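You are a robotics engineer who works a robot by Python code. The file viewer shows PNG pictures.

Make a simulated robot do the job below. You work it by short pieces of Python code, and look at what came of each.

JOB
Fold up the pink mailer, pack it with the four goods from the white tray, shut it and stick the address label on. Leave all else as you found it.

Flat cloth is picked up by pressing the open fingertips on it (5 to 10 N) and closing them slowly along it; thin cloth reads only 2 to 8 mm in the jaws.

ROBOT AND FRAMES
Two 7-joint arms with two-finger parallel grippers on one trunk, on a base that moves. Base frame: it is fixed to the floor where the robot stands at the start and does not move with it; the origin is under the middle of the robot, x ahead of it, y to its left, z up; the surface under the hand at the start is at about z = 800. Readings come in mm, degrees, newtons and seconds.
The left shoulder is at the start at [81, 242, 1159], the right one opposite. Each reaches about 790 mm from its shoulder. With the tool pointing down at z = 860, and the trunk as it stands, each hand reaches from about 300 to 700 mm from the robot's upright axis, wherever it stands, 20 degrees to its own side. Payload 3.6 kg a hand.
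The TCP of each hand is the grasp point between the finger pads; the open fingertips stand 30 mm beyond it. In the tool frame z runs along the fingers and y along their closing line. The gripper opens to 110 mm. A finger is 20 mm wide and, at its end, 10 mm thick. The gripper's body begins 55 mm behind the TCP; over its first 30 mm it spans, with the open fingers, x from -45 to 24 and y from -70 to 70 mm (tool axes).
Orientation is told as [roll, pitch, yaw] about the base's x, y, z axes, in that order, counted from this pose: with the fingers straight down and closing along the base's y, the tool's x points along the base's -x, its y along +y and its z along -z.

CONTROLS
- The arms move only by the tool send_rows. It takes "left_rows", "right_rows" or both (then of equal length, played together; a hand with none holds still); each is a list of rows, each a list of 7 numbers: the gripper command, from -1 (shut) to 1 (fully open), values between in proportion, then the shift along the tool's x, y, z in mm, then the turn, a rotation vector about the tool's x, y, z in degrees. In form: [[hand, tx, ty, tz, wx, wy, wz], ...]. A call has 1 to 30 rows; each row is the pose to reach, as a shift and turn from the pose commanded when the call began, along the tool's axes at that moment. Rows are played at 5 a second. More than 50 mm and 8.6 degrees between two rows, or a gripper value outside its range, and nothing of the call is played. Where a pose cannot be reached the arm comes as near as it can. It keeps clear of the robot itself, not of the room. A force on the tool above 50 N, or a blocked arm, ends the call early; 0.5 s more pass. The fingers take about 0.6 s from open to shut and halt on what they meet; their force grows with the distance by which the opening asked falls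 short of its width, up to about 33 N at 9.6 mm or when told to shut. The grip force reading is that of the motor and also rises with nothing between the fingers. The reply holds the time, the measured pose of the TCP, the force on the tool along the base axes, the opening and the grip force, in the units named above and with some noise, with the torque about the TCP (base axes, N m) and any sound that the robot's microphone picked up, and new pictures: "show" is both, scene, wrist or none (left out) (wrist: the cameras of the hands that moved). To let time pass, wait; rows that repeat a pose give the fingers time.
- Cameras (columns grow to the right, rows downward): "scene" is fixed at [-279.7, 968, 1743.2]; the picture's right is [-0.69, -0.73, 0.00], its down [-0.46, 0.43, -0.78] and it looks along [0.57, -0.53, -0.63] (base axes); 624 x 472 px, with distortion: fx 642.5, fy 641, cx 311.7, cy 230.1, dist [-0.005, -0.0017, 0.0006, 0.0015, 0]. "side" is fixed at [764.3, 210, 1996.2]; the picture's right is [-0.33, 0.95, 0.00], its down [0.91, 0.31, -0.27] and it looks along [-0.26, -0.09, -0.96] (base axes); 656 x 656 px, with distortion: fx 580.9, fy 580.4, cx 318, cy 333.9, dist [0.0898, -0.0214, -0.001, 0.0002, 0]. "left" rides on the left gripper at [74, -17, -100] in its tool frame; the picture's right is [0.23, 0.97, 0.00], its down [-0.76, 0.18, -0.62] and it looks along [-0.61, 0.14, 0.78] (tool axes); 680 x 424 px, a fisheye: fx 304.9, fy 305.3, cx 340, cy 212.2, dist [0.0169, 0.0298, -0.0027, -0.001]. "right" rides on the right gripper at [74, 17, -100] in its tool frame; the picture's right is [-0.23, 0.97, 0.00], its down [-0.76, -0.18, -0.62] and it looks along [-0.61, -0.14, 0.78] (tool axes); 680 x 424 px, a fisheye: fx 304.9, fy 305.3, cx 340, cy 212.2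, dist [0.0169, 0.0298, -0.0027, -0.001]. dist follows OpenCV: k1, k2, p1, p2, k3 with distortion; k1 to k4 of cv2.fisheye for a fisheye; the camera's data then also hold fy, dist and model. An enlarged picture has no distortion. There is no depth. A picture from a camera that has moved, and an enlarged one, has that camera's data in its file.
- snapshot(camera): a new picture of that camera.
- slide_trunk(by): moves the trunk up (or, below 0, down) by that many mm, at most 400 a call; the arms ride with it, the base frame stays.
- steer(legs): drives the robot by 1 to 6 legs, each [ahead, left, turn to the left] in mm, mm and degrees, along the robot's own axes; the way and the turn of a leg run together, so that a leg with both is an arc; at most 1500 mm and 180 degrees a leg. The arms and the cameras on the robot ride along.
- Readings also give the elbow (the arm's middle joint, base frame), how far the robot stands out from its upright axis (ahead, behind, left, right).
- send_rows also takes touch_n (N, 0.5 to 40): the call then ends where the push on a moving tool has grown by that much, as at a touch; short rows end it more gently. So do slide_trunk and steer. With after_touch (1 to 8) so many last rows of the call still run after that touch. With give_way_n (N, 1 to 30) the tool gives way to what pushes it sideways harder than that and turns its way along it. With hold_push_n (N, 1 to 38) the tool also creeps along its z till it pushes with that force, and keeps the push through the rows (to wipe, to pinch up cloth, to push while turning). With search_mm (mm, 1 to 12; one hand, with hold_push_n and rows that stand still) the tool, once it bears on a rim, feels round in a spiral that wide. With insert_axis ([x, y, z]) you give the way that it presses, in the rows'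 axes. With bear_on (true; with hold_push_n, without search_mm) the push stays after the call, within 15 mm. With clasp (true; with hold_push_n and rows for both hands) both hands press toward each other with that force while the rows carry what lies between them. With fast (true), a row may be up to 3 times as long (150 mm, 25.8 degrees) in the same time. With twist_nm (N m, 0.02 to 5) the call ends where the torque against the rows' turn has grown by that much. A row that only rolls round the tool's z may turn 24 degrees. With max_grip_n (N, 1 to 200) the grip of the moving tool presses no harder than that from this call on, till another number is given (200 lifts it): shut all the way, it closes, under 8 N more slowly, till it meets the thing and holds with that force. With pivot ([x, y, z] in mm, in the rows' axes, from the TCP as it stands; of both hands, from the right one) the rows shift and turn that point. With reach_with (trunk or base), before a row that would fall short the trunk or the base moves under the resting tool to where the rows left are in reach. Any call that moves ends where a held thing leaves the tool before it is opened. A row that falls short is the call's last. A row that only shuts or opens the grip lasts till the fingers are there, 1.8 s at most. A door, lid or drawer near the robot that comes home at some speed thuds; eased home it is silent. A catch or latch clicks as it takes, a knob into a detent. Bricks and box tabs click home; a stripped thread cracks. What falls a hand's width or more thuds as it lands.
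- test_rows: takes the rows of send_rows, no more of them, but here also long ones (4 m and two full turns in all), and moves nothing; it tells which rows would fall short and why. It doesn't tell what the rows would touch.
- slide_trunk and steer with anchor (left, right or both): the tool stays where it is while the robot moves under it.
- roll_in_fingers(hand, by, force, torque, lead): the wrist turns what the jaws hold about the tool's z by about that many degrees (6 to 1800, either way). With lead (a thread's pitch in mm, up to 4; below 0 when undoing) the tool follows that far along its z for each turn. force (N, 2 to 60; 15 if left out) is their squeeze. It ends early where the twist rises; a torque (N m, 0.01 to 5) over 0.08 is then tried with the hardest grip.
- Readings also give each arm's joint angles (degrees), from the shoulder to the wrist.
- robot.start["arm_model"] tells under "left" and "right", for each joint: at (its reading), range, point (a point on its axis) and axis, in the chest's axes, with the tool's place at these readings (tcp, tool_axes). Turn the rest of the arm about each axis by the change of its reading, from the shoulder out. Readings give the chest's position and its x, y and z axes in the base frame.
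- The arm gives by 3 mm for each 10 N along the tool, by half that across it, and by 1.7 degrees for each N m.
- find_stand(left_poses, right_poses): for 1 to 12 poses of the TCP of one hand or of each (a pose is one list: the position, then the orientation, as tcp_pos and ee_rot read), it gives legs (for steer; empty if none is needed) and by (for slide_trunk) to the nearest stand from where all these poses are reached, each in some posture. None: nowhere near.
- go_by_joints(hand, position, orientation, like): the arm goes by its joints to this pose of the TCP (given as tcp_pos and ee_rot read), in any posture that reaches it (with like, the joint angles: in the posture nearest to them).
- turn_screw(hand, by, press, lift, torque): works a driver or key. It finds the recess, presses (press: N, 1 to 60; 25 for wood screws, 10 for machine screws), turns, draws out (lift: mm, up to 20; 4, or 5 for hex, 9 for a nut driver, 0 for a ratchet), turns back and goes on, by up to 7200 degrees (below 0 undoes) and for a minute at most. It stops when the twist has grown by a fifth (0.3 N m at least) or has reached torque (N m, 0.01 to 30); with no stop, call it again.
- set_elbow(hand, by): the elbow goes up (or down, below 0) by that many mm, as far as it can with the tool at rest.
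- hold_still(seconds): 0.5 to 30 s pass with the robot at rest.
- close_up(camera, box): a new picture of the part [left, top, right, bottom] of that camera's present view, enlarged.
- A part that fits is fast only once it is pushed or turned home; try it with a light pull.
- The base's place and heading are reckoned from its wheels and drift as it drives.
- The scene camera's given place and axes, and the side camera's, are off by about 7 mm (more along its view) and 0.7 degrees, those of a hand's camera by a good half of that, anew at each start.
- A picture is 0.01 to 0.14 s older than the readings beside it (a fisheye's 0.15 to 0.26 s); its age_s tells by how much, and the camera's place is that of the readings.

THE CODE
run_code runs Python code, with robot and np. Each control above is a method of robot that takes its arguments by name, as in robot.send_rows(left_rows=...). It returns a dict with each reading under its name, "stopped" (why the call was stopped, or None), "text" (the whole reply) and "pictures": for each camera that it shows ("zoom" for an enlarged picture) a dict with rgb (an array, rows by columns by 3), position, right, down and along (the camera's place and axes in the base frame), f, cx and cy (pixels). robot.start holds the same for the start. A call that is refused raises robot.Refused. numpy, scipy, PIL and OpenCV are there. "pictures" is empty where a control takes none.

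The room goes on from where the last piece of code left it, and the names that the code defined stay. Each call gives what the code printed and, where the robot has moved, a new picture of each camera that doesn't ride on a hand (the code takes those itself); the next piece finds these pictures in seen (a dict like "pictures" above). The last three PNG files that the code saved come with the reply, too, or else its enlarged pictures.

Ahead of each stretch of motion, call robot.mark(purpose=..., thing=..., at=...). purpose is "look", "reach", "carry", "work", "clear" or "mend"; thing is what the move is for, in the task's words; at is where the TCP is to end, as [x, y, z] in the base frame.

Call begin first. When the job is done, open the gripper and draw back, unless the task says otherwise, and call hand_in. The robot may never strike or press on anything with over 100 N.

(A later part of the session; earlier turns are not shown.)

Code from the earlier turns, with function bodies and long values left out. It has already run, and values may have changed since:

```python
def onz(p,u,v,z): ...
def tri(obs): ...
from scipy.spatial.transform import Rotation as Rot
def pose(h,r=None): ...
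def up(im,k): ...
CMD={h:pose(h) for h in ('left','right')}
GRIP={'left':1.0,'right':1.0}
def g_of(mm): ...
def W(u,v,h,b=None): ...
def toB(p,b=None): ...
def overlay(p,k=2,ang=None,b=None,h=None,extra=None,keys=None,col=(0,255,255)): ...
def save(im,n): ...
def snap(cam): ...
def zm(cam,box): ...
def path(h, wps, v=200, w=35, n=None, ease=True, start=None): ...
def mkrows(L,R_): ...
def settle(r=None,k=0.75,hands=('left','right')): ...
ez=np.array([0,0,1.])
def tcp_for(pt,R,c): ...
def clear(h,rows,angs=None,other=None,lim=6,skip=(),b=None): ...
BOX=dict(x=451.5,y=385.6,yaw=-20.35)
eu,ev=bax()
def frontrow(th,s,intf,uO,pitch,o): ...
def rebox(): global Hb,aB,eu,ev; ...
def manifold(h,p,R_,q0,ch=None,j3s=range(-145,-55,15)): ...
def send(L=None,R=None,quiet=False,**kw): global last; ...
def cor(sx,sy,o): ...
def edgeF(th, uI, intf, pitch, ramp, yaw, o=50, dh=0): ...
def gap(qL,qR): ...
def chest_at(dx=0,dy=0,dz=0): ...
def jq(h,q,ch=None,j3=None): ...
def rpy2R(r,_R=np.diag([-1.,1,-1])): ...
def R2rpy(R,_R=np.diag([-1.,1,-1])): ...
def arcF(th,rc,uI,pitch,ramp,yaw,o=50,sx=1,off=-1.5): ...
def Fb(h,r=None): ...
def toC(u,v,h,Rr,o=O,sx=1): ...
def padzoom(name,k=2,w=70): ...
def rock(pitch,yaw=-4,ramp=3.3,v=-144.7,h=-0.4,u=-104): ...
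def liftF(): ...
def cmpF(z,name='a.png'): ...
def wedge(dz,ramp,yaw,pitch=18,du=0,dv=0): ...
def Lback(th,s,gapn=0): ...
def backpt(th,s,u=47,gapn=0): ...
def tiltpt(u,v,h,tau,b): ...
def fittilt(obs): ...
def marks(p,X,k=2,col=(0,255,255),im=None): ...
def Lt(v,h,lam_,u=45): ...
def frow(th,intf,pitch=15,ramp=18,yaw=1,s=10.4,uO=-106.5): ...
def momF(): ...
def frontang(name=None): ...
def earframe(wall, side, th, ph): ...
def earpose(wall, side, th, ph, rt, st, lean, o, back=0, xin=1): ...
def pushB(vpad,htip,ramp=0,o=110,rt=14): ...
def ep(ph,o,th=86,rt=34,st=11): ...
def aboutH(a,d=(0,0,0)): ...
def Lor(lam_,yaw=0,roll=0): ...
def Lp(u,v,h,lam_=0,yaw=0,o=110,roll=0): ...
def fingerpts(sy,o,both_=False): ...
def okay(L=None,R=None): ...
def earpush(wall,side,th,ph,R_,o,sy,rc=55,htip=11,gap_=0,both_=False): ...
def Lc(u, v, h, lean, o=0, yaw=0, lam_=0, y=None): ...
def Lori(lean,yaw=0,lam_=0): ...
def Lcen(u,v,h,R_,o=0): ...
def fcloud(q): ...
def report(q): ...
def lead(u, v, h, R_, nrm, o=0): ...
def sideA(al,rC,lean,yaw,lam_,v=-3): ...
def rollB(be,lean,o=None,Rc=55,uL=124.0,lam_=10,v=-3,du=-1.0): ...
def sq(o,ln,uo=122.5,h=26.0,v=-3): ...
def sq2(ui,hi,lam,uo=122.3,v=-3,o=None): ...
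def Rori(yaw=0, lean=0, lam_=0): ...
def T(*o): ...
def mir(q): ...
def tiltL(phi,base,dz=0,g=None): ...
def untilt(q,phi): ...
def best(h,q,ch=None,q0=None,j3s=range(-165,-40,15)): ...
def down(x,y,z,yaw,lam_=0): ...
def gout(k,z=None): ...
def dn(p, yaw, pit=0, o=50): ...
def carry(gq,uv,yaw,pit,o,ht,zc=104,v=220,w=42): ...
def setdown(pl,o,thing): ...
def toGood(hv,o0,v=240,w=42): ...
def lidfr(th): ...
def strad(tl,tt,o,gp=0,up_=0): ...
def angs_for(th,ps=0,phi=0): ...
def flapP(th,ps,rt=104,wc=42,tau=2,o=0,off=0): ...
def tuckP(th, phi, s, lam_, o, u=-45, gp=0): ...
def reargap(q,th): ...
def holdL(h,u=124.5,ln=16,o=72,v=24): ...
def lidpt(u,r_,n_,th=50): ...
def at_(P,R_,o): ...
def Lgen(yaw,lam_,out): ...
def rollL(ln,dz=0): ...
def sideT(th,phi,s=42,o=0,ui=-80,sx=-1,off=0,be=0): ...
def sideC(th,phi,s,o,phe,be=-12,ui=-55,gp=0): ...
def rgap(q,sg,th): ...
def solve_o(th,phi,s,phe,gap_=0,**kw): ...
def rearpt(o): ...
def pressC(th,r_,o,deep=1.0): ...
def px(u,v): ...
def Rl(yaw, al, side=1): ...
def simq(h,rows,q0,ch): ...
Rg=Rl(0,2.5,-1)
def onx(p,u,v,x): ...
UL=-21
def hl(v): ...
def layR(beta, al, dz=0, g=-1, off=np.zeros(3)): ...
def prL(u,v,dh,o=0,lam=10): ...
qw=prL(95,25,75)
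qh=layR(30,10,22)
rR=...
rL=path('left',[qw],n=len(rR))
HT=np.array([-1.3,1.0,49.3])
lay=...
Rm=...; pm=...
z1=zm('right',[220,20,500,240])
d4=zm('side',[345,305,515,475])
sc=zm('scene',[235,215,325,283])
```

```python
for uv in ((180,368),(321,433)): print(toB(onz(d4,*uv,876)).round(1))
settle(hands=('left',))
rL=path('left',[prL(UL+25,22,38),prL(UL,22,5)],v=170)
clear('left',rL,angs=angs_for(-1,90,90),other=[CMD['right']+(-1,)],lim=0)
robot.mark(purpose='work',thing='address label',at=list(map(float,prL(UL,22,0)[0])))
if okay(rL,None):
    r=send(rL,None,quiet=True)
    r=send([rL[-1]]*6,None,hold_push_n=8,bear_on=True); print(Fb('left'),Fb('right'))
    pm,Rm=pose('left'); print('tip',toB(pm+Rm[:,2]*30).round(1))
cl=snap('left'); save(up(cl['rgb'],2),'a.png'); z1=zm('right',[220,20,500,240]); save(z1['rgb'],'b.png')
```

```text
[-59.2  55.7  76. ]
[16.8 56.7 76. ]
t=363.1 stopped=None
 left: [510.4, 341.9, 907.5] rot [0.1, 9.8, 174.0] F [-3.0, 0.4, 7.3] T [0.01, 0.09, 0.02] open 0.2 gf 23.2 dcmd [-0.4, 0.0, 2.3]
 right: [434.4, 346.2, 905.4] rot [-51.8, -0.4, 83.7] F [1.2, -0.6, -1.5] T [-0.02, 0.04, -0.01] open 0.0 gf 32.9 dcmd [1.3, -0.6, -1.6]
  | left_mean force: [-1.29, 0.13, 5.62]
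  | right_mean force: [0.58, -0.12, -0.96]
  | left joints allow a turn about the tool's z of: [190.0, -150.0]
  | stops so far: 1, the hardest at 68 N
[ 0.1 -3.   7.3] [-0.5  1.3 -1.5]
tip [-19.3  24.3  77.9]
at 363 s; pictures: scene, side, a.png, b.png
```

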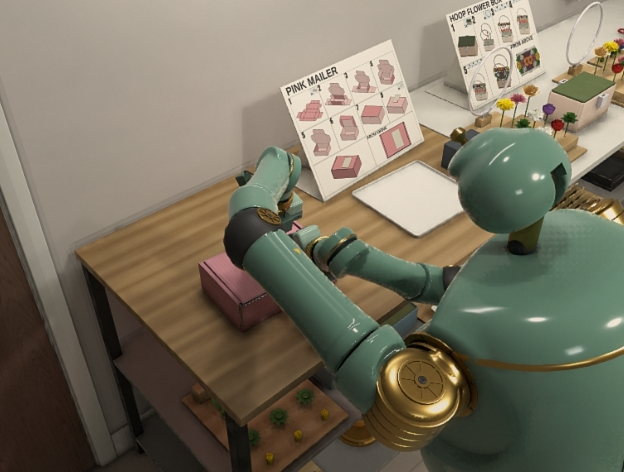

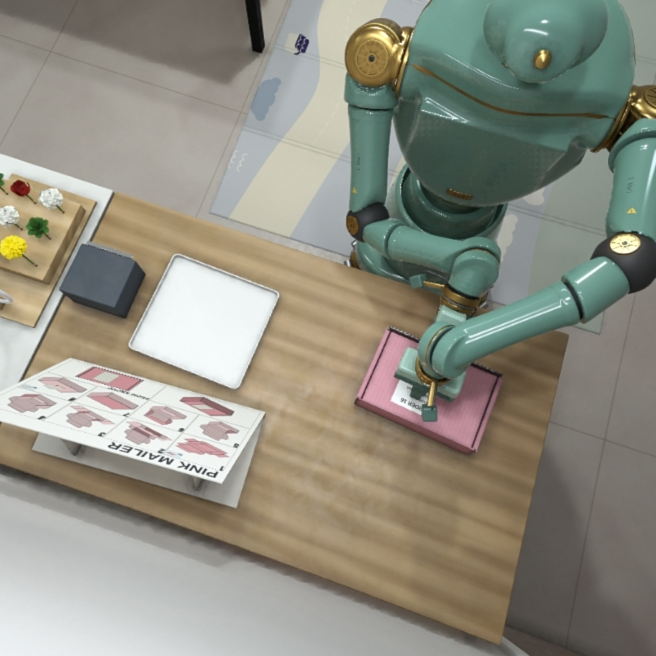

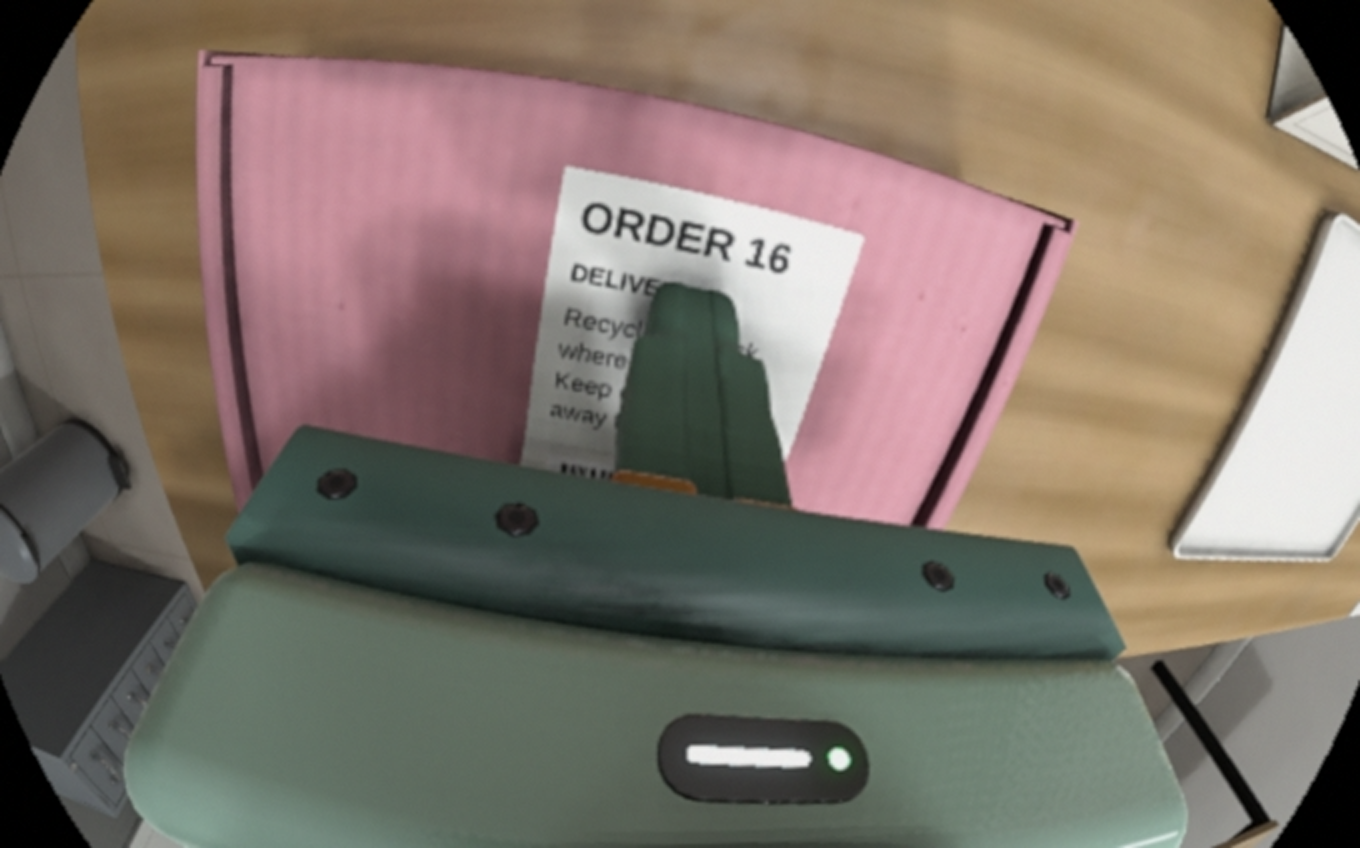

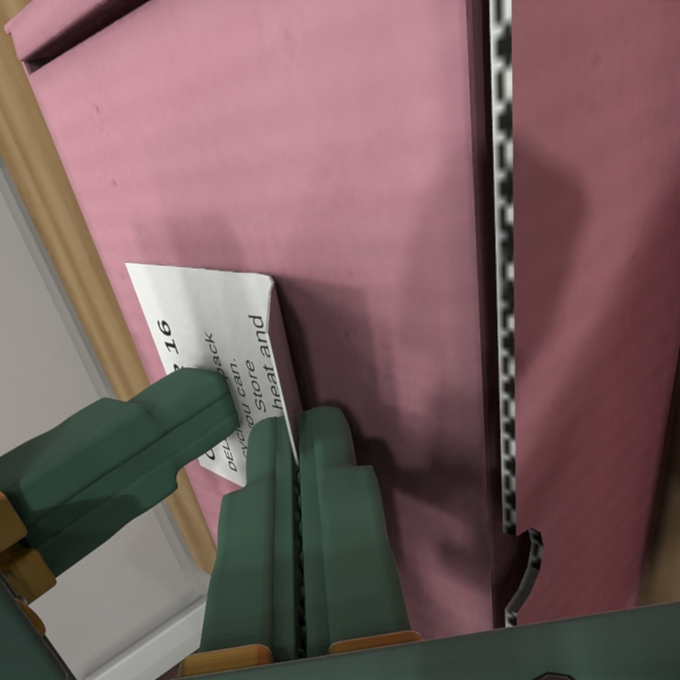

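```python
pm,Rm=pose('right'); pc=CMD['right'][0]; Rr=CMD['right'][1]; zt=Rr[:,2]; yt=Rr[:,1]
o=8
rel=[(pc-yt*1.5,Rr,g_of(o)),(pc-yt*2,Rr,g_of(o)),(pc-yt*2-zt*6,Rr,g_of(o)),(pc-yt*2-zt*17,Rr,g_of(o)),(pc-yt*2-zt*31,Rr,g_of(o))]
Rbr=Rl(BOX['yaw']+8,40,-1)
def brace(dh,v=-40,u=-119): return (tcp_for(W(u,v,77+dh),Rbr,(0,o/2+9,29)),Rbr,g_of(o))
mv=path('right',[(rel[-1][0]-eu*40-zt*8,Rr,g_of(o)),brace(8)],start=rel[-1],v=140)
clear('right',rel+mv,angs=angs_for(-1.4,90,90),other=[CMD['left']+(-1,)],lim=2)
for v_ in (45,0,-50):
    clear('left',[prL(UL,v_,0,48,lam=max(0,min(10,(v_+40)/6)))],angs=angs_for(-1.4,90,90),other=[brace(0)],lim=-9)
robot.mark(purpose='clear',thing='address label',at=list(map(float,mv[-1][0])))
if okay(None,rel+mv+[brace(-5)]):
    r=send(None,rel+mv); print(Fb('left'),Fb('right'))
    pm,Rm=pose('right'); print('brace pt',toB(pm+Rm@[0,o/2+9,29]).round(1))
cr=snap('right'); save(overlay(cr,2,ang=angs_for(-1.4,90,90),keys=['spR']),'a.png'); sc=zm('scene',[190,185,380,328]); save(sc['rgb'],'b.png'); d4=zm('side',[345,305,515,475]); save(d4['rgb'],'c.png')
```

```text
Traceback (most recent call last):
  File "code228", line 11, in <module>
    if okay(None,rel+mv+[brace(-5)]):
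       ~~~~^^^^^^^^^^^^^^^^^^^^^^^^^
  File "code111", line 18, in okay
    s=check(L,R);
  File "code19", line 35, in check
    return robot.test_rows(**mkrows(sub(L),sub(R)))['text']
                             ~~~~~~^^^^^^^^^^^^^^^
  File "code19", line 27, in mkrows
    v=list(v)+[v[-1]]*(n-len(v)); kw[h+'_rows']=[[float(a) for a in rel(*CMD[h],*q)] for q in v]
                                                                    ~~~^^^^^^^^^^^^
TypeError: 'list' object is not callable
at 363 s; pictures: none, as the robot has not moved
```

```python
import linecache,re
rows_rel=rel
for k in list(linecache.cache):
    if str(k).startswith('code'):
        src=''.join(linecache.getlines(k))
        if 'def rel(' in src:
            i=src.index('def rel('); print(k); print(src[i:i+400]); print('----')
defs=set()
for k in list(linecache.cache):
    if str(k).startswith('code'): defs|=set(re.findall(r'^def (\w+)\(',''.join(linecache.getlines(k)),re.M))
print([d for d in defs if not callable(globals().get(d))])
```

```text
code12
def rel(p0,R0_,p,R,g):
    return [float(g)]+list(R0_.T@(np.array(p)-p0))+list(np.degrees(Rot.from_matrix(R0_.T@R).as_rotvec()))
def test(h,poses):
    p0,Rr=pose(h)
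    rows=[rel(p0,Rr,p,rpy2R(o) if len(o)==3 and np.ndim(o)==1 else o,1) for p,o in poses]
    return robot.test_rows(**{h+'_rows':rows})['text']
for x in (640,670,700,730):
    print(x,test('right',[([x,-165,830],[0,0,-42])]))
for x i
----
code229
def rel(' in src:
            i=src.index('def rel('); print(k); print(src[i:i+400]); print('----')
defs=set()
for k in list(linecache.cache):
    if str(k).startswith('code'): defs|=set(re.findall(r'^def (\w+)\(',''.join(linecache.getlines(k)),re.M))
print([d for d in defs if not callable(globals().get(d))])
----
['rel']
at 363 s; pictures: none, as the robot has not moved
```

```python
def rel(p0,R0_,p,R,g):
    return [float(g)]+list(R0_.T@(np.array(p)-p0))+list(np.degrees(Rot.from_matrix(R0_.T@R).as_rotvec()))
print(np.round(mkrows(None,rows_rel)['right_rows'],2))
robot.mark(purpose='clear',thing='address label',at=list(map(float,mv[-1][0])))
if okay(None,rows_rel+mv+[brace(-5)]):
    r=send(None,rows_rel+mv); print(Fb('left'),Fb('right'))
    pm,Rm=pose('right'); print('brace pt',toB(pm+Rm@[0,o/2+9,29]).round(1))
cr=snap('right'); save(overlay(cr,2,ang=angs_for(-1.4,90,90),keys=['spR']),'a.png'); sc=zm('scene',[190,185,380,328]); save(sc['rgb'],'b.png'); d4=zm('side',[345,305,515,475]); save(d4['rgb'],'c.png')
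```

```text
[[ -0.85   0.    -1.5    0.     0.     0.     0.  ]
 [ -0.85   0.    -2.     0.     0.     0.     0.  ]
 [ -0.85   0.    -2.    -6.     0.     0.     0.  ]
 [ -0.85   0.    -2.   -17.     0.     0.     0.  ]
 [ -0.85   0.    -2.   -31.     0.     0.     0.  ]]
t=365.5 stopped=None
 left: [510.3, 341.9, 907.4] rot [0.0, 9.8, 174.0] F [-1.5, 0.5, 7.0] T [0.01, 0.1, 0.01] open 0.2 gf 23.0 dcmd [-0.5, 0.0, 2.2]
 right: [427.8, 246.8, 913.0] rot [-49.9, 0.0, 92.3] F [0.5, 0.5, 0.4] T [0.01, 0.01, 0.0] open 8.2 gf 0.0 dcmd [0.4, -1.4, -0.6]
  | right joints allow a turn about the tool's z of: [80.0, -230.0]
  | stops so far: 1, the hardest at 68 N
[ 0.3 -1.5  7. ] [0.5 0.4 0.4]
brace pt [-120.3  -39.5   84.4]
at 366 s; pictures: scene, side, a.png, b.png, c.png
```

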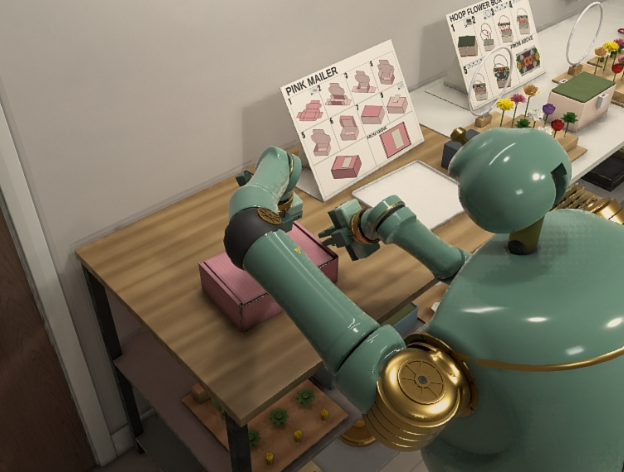

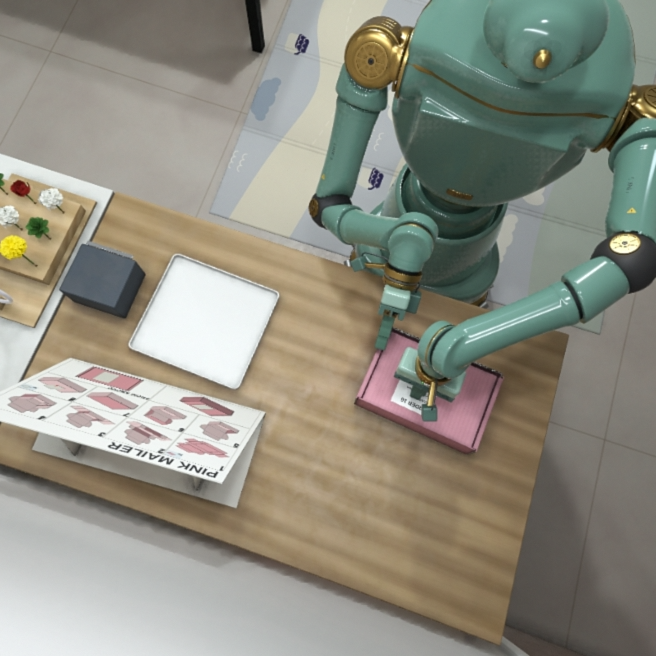

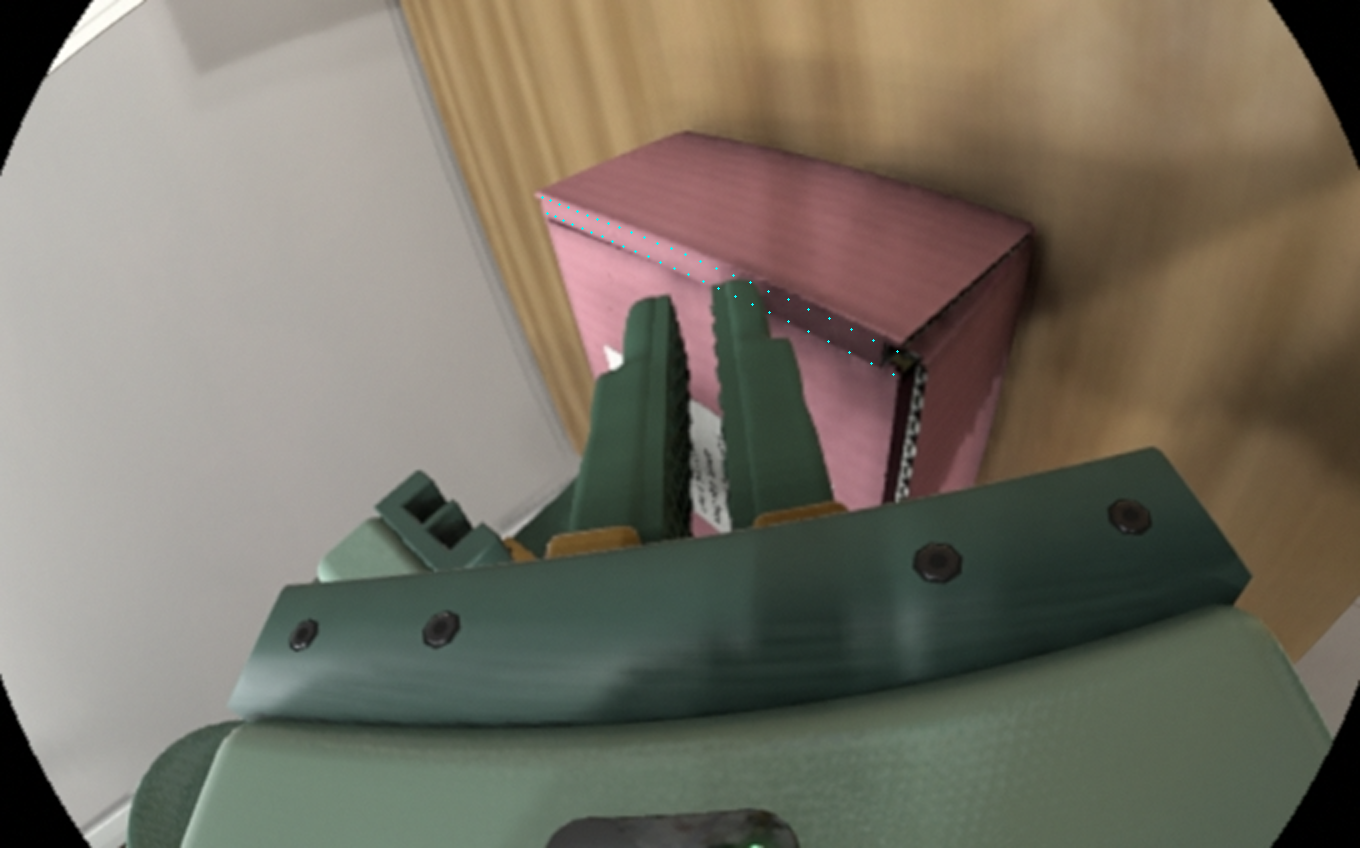

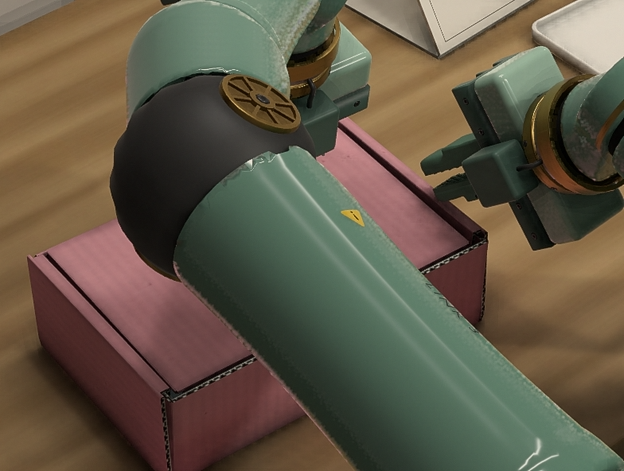

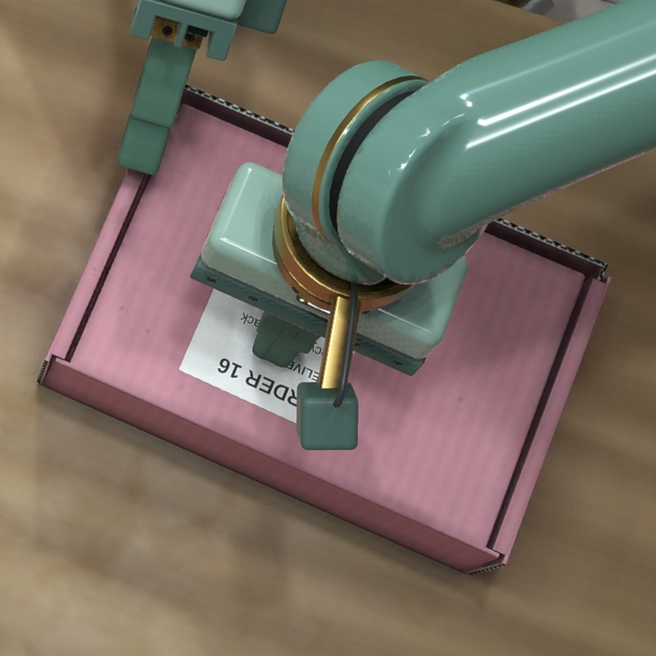

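```python
settle(hands=('right',))
rows=[brace(2),brace(-2.5),brace(-6),brace(-6)]
robot.mark(purpose='work',thing='pink mailer',at=list(map(float,rows[-1][0])))
if okay(None,rows):
    r=send(None,rows,quiet=True); print(Fb('left'),Fb('right'))
    pL,RL_=CMD['left']; sl=ev+ez*4/150
    rows=[(pL+sl*d-eu*1.5*d/26,RL_,-1) for d in (5,12,19,24,26)]
    robot.mark(purpose='work',thing='address label',at=list(map(float,rows[-1][0])))
    if okay(rows,None):
        r=send(rows,None,hold_push_n=5,bear_on=True); print(Fb('left'),Fb('right'))
        pm,Rm=pose('left'); print('tip',toB(pm+Rm[:,2]*30).round(1))
cl=snap('left'); save(up(cl['rgb'],2),'a.png'); d4=zm('side',[345,305,515,475]); save(d4['rgb'],'c.png')
```

```text
[ 2.  -2.5 10. ] [-1.4  1.8 13.9]
t=367.9 stopped=None
 left: [537.0, 337.0, 909.4] rot [-0.1, 9.7, 174.1] F [0.6, -0.8, 0.1] T [0.0, -0.01, 0.01] open 0.2 gf 23.1 dcmd [0.0, 0.0, 0.0]
 right: [428.1, 248.0, 906.4] rot [-50.8, -0.3, 92.0] F [0.0, 0.1, 14.7] T [0.04, -0.22, -0.06] open 6.5 gf 0.0 dcmd [0.7, -0.2, 6.8]
  | left joints allow a turn about the tool's z of: [180.0, -160.0]
  | stops so far: 1, the hardest at 68 N
[-0.7  0.7  0.1] [ 0.1 -0.  14.7]
tip [-21.3  51.2  79.8]
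at 368 s; pictures: scene, side, a.png, c.png
```

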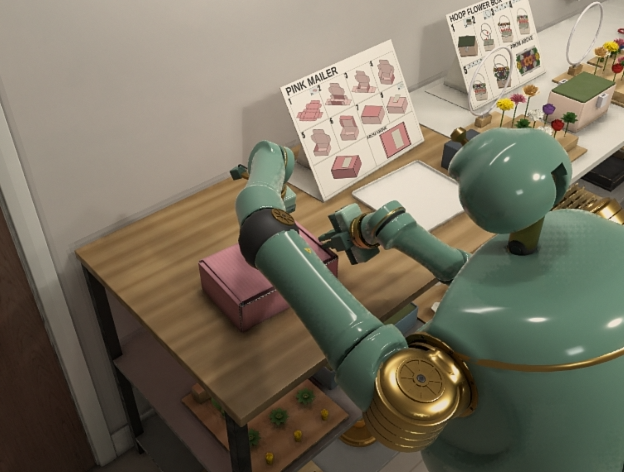

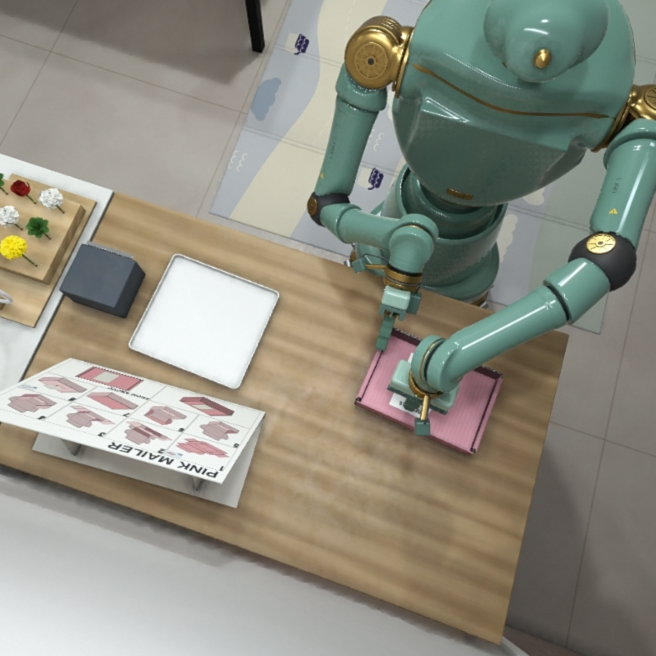

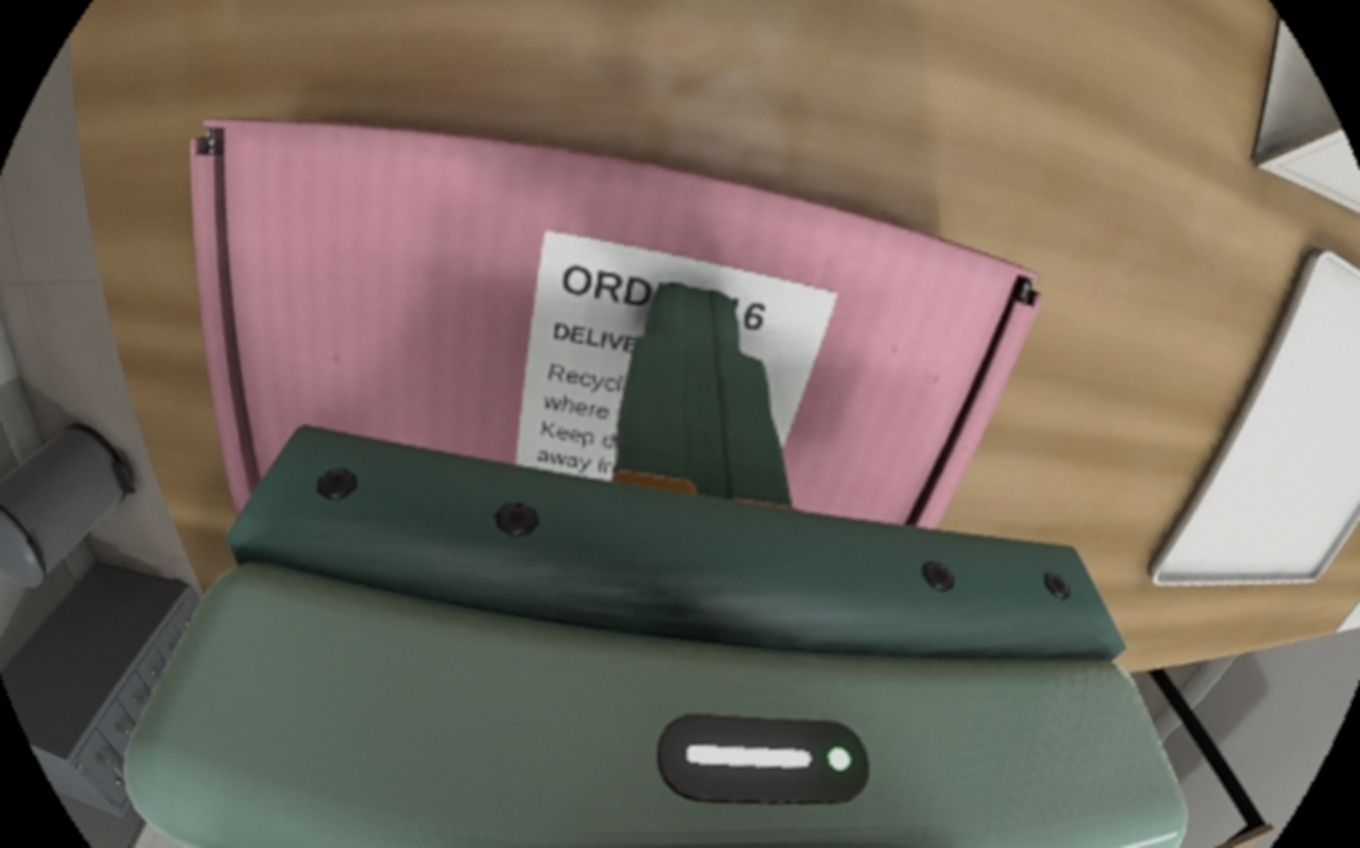

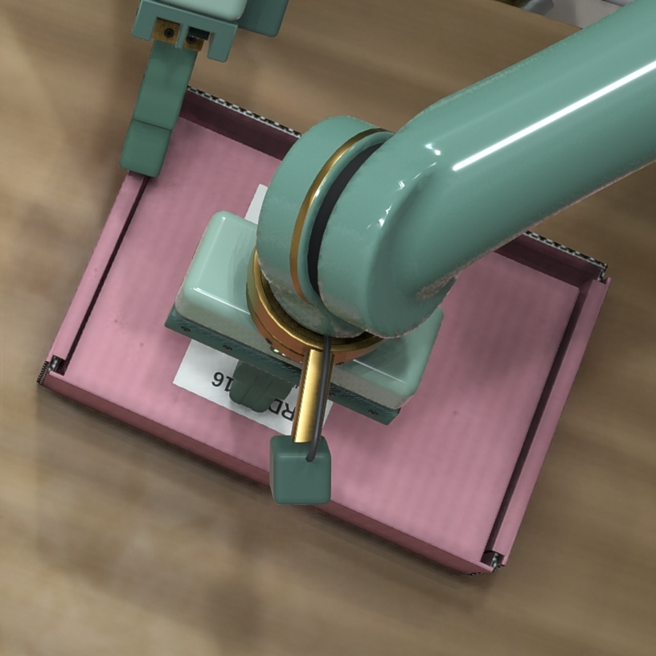

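```python
pm,Rm=pose('left'); t0=toB(pm+Rm[:,2]*30); print(t0)
def stroke(v0,v1,o,dh0,dh1,step=11,lam0=10,lam1=2,u=UL):
    n=int(np.ceil(abs(v1-v0)/step)); return [prL(u,v0+(v1-v0)*s,dh0+(dh1-dh0)*s,o,lam0+(lam1-lam0)*s) for s in np.arange(1,n+1)/n]
st0=prL(UL,t0[1],t0[2]-hl(t0[1])-2.5)
rows=[st0]*3+stroke(t0[1],t0[1]-14,0,0,0,5,10,10)+stroke(t0[1]-14,-46,0,0,-1.3,10,10,2)
rows+=[rows[-1]]*2
clear('left',rows[-1:],angs=angs_for(-1.4,90,90),other=[CMD['right']+(GRIP['right'],)],lim=-9)
robot.mark(purpose='work',thing='address label',at=list(map(float,rows[-1][0])))
if okay(rows,None):
    r=send(rows,None,hold_push_n=7,bear_on=True); print(len(rows),Fb('left'),Fb('right'))
    pm,Rm=pose('left'); print('tip',toB(pm+Rm[:,2]*30).round(1))
cl=snap('left'); save(up(cl['rgb'],2),'a.png'); d4=zm('side',[345,305,515,475]); save(d4['rgb'],'c.png')
```

```text
[-21.31787954  51.19579275  79.82894097]
t=371.6 stopped=None
 left: [444.4, 346.0, 905.1] rot [-0.1, 2.6, 174.0] F [3.8, -1.1, 6.9] T [-0.03, -0.08, 0.02] open 0.2 gf 23.8 dcmd [-0.1, 0.0, 2.0]
 right: [425.1, 249.5, 905.9] rot [-50.6, -0.6, 92.0] F [-2.9, 0.1, 14.2] T [0.08, -0.12, 0.01] open 6.6 gf 0.2 dcmd [-2.3, 1.3, 6.3]
  | left_mean force: [4.53, -0.61, 8.35]
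  | right_mean force: [-3.31, 0.22, 14.29]
  | left joints allow a turn about the tool's z of: [190.0, -140.0]
  | stops so far: 1, the hardest at 68 N
17 [-0.7  3.9  6.9] [-0.2 -2.9 14.2]
tip [-21.9 -45.5  75.1]
at 372 s; pictures: scene, side, a.png, c.png
```

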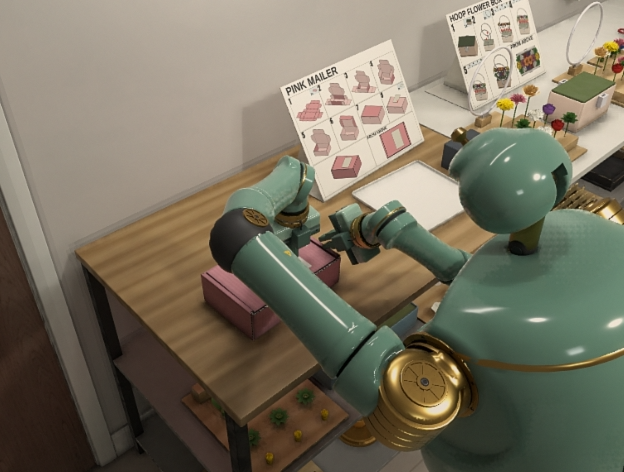

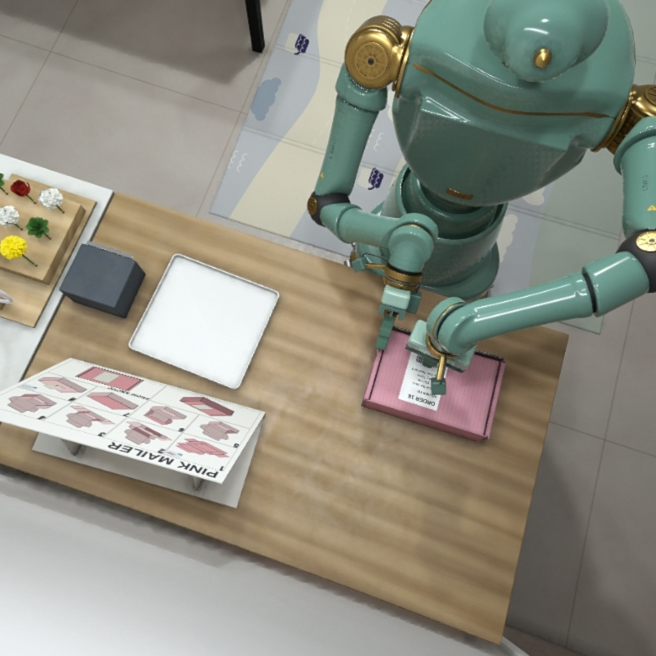

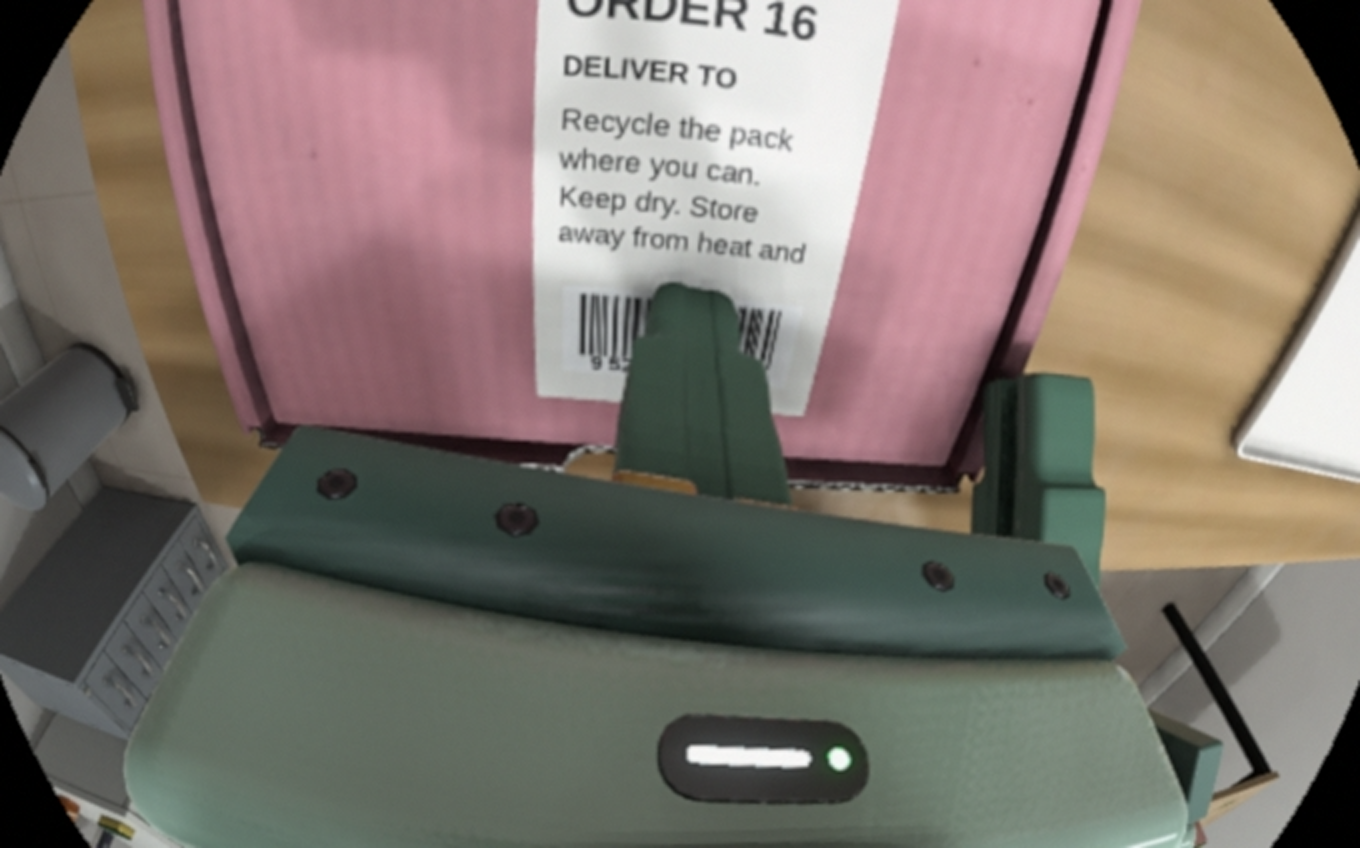

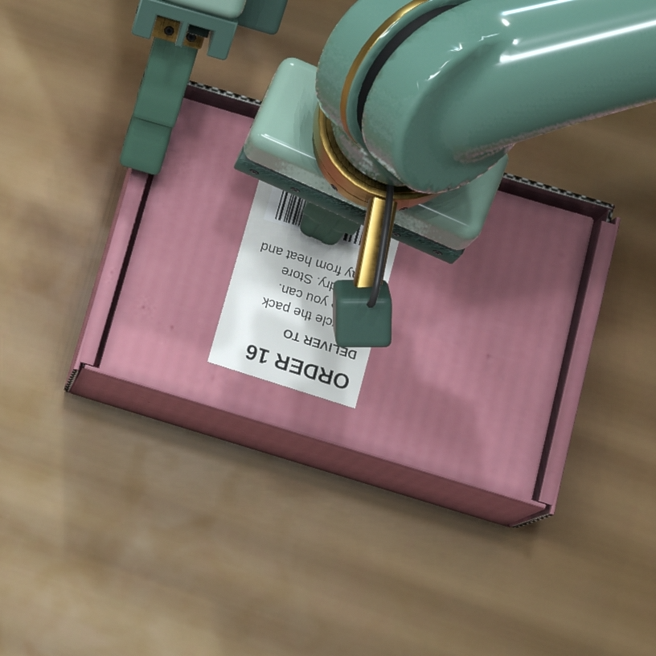

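```python
RB=onz(d4,76,367,876); LB=onz(d4,554,513,876); LF=onz(d4,620,221,876)
print(RB.round(1),LB.round(1),LF.round(1))
e_u=(LB-RB)/np.linalg.norm(LB-RB); yaw_n=np.degrees(np.arctan2(-e_u[0],e_u[1])); e_v=np.array([e_u[1],-e_u[0],0])
cn=(RB+LB)/2-e_v*78.4; B2=dict(BOX,x=cn[0],y=cn[1],yaw=yaw_n); print(B2,toB(LF,B2).round(1))
for uv in ((208,361),(356,408)): print('label far',toB(onz(d4,*uv,876),B2).round(1))
for uv in ((537,395),(804,416)): print('label near',toB(onz(cl,*px(*uv),874.5),B2).round(1))
print('tip',toB(pm+Rm[:,2]*30,B2).round(1))
```

```text
[558.7 249.1 876. ] [552.7 492.9 876. ] [399.1 489.1 876. ]
{'x': np.float64(477.3303549621793), 'y': np.float64(369.06545680825326), 'yaw': np.float64(1.3998667133041467)} [121.9 -75.2  76. ]
label far [-59.8  56.   76. ]
label far [16.5 57.  76. ]
label near [ 18.2 -57.9  74.5]
label near [-56.3 -58.5  74.5]
tip [-22.4 -32.1  75.1]
at 372 s; pictures: none, as the robot has not moved
```

```python
BOX.update(B2); rebox()
pL,RL_=CMD['left']
up_=path('left',[(pL+ez*13+ev*6,RL_,g_of(6)),prL(UL,36,13,42,9),prL(UL,51,2.5,42,10)],v=130)
robot.mark(purpose='work',thing='address label',at=list(map(float,prL(UL,-47,0,42,1)[0])))
st0=prL(UL,51,0.5,42,10); srows=[st0]*3+stroke(51,-47,42,0.5,-1.3,11,10,1)
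clear('left',srows[-3:],angs=angs_for(-1.4,90,90),other=[CMD['right']+(GRIP['right'],)],lim=-9)
if okay(up_+srows,None):
    r=send(up_,None,quiet=True); print(Fb('left'),Fb('right'))
    r=send(srows,None,hold_push_n=4.5,bear_on=True,quiet=True); print(Fb('left'),Fb('right'),r['stopped'])
    r=send([CMD['left']+(g_of(42),)]*4,None,hold_push_n=9,bear_on=True); print(Fb('left'),Fb('right'))
    pm,Rm=pose('left'); print('tip',toB(pm+Rm[:,2]*30).round(1))
cl=snap('left'); save(up(cl['rgb'],2),'a.png'); d4=zm('side',[345,305,515,475]); save(d4['rgb'],'c.png')
```

```text
0 OTHER:palm=19
1 OTHER:palm=19
2 OTHER:palm=18
[ 1.5 -0.7  2.8] [-0.1 -3.3 14.1]
[-0.   4.5  6.7] [ 0.6 -3.1 12.9] None
t=377.8 stopped=None
 left: [430.7, 349.5, 905.1] rot [-0.3, 1.6, -178.3] F [4.9, 0.9, 9.8] T [0.08, -0.17, -0.04] open 42.0 gf 0.3 dcmd [-0.1, -0.0, 2.9]
 right: [424.9, 249.9, 905.9] rot [-50.6, -0.6, 92.0] F [-3.4, 0.6, 14.0] T [0.06, -0.09, 0.01] open 6.6 gf 0.1 dcmd [-2.5, 1.7, 6.3]
  | left_mean force: [3.91, 1.01, 8.88]
  | right_mean force: [-3.5, 0.72, 14.05]
  | left joints allow a turn about the tool's z of: [200.0, -130.0]
  | stops so far: 1, the hardest at 68 N
[0.8 4.9 9.8] [ 0.7 -3.4 14. ]
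tip [-18.3 -46.3  75.1]
at 378 s; pictures: scene, side, a.png, c.png
```

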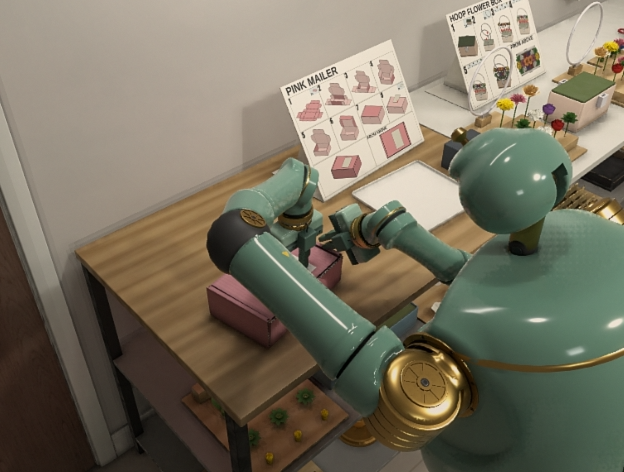

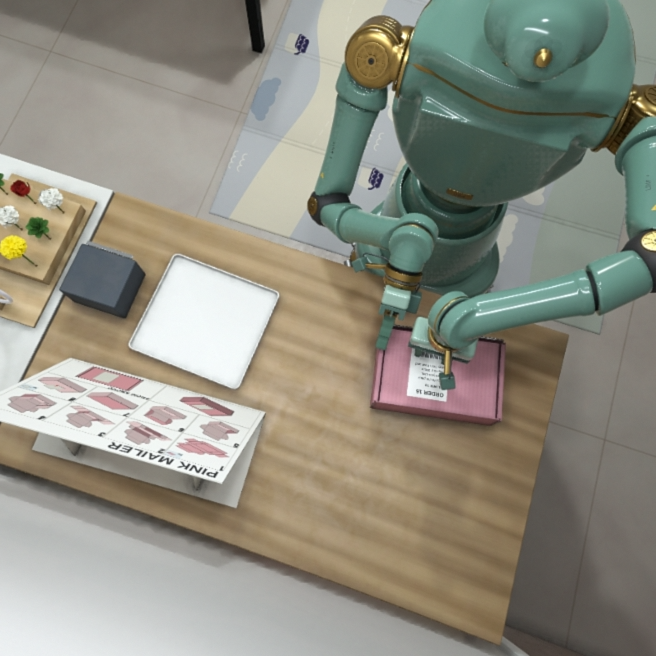

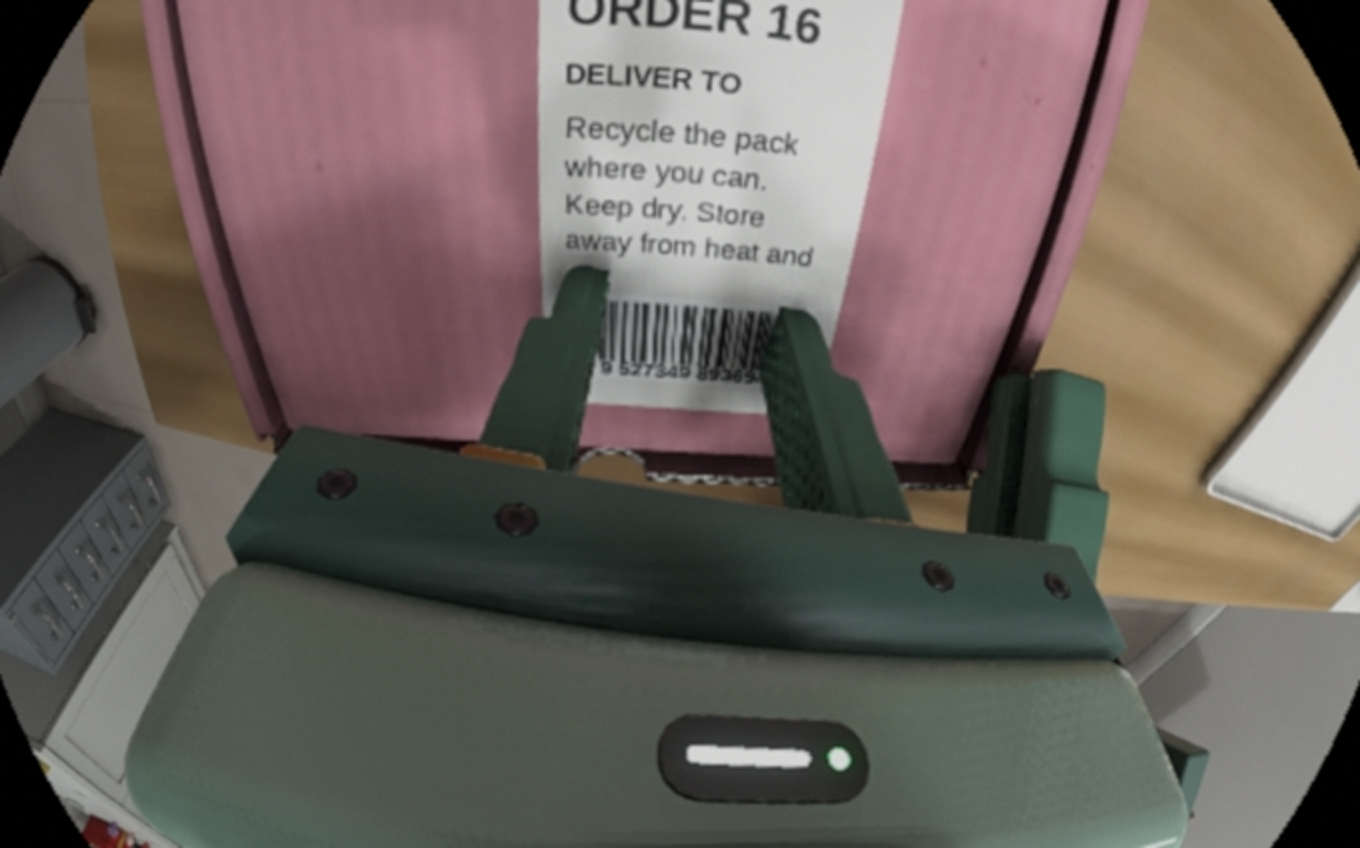

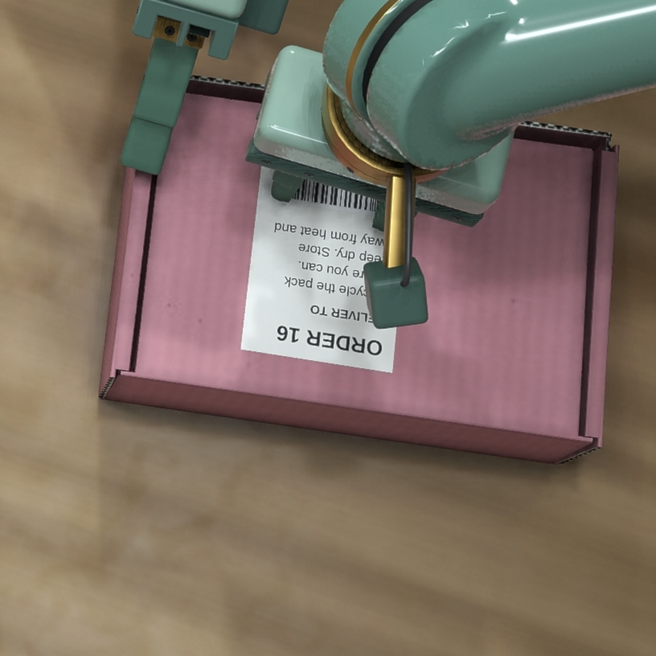

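```python
pl,Rl0=pose('left'); pr_,Rr0=pose('right'); RLc=CMD['left'][1]; RRc=CMD['right'][1]
rL=[(pl+[0,0,0.5],RLc,g_of(42)),(pl+[0,0,7],RLc,g_of(42))]; rR=[(pr_+[0,0,-1.5],RRc,GRIP['right']),(pr_+[0,0,5],RRc,GRIP['right'])]
a=path('left',[(pl+[-2,8,45],RLc,g_of(55)),([385,560,1030],RLc,1.0)],start=rL[-1],v=220)
b_=path('right',[(pr_+[-8,-12,45],RRc,g_of(25)),([365,110,1000],RRc,1.0)],start=rR[-1],n=len(a))
rL+=a; rR+=b_
clear('left',rL[2:],angs=angs_for(-1.4,90,90),other=rR[2:],lim=3)
robot.mark(purpose='clear',thing='pink mailer',at=list(map(float,rL[-1][0])))
if okay(rL,rR):
    r=send(rL,rR)
d4=zm('side',[355,295,525,465]); save(up(d4['rgb'],2),'a.png'); sc=zm('scene',[195,225,355,346]); save(up(sc['rgb'],2),'b.png'); cl=snap('left'); save(up(cl['rgb'],2),'c.png')
```

```text
right hand would fall short: row 10, 11 (row 10: the arm would meet the robot's body; short by 27.0 mm and 0.0 degrees; another posture of the arm reaches the last pose; with reach_with the robot looks for a place from which the rows are in reach)
at 378 s; pictures: scene, side, a.png, b.png, c.png
```

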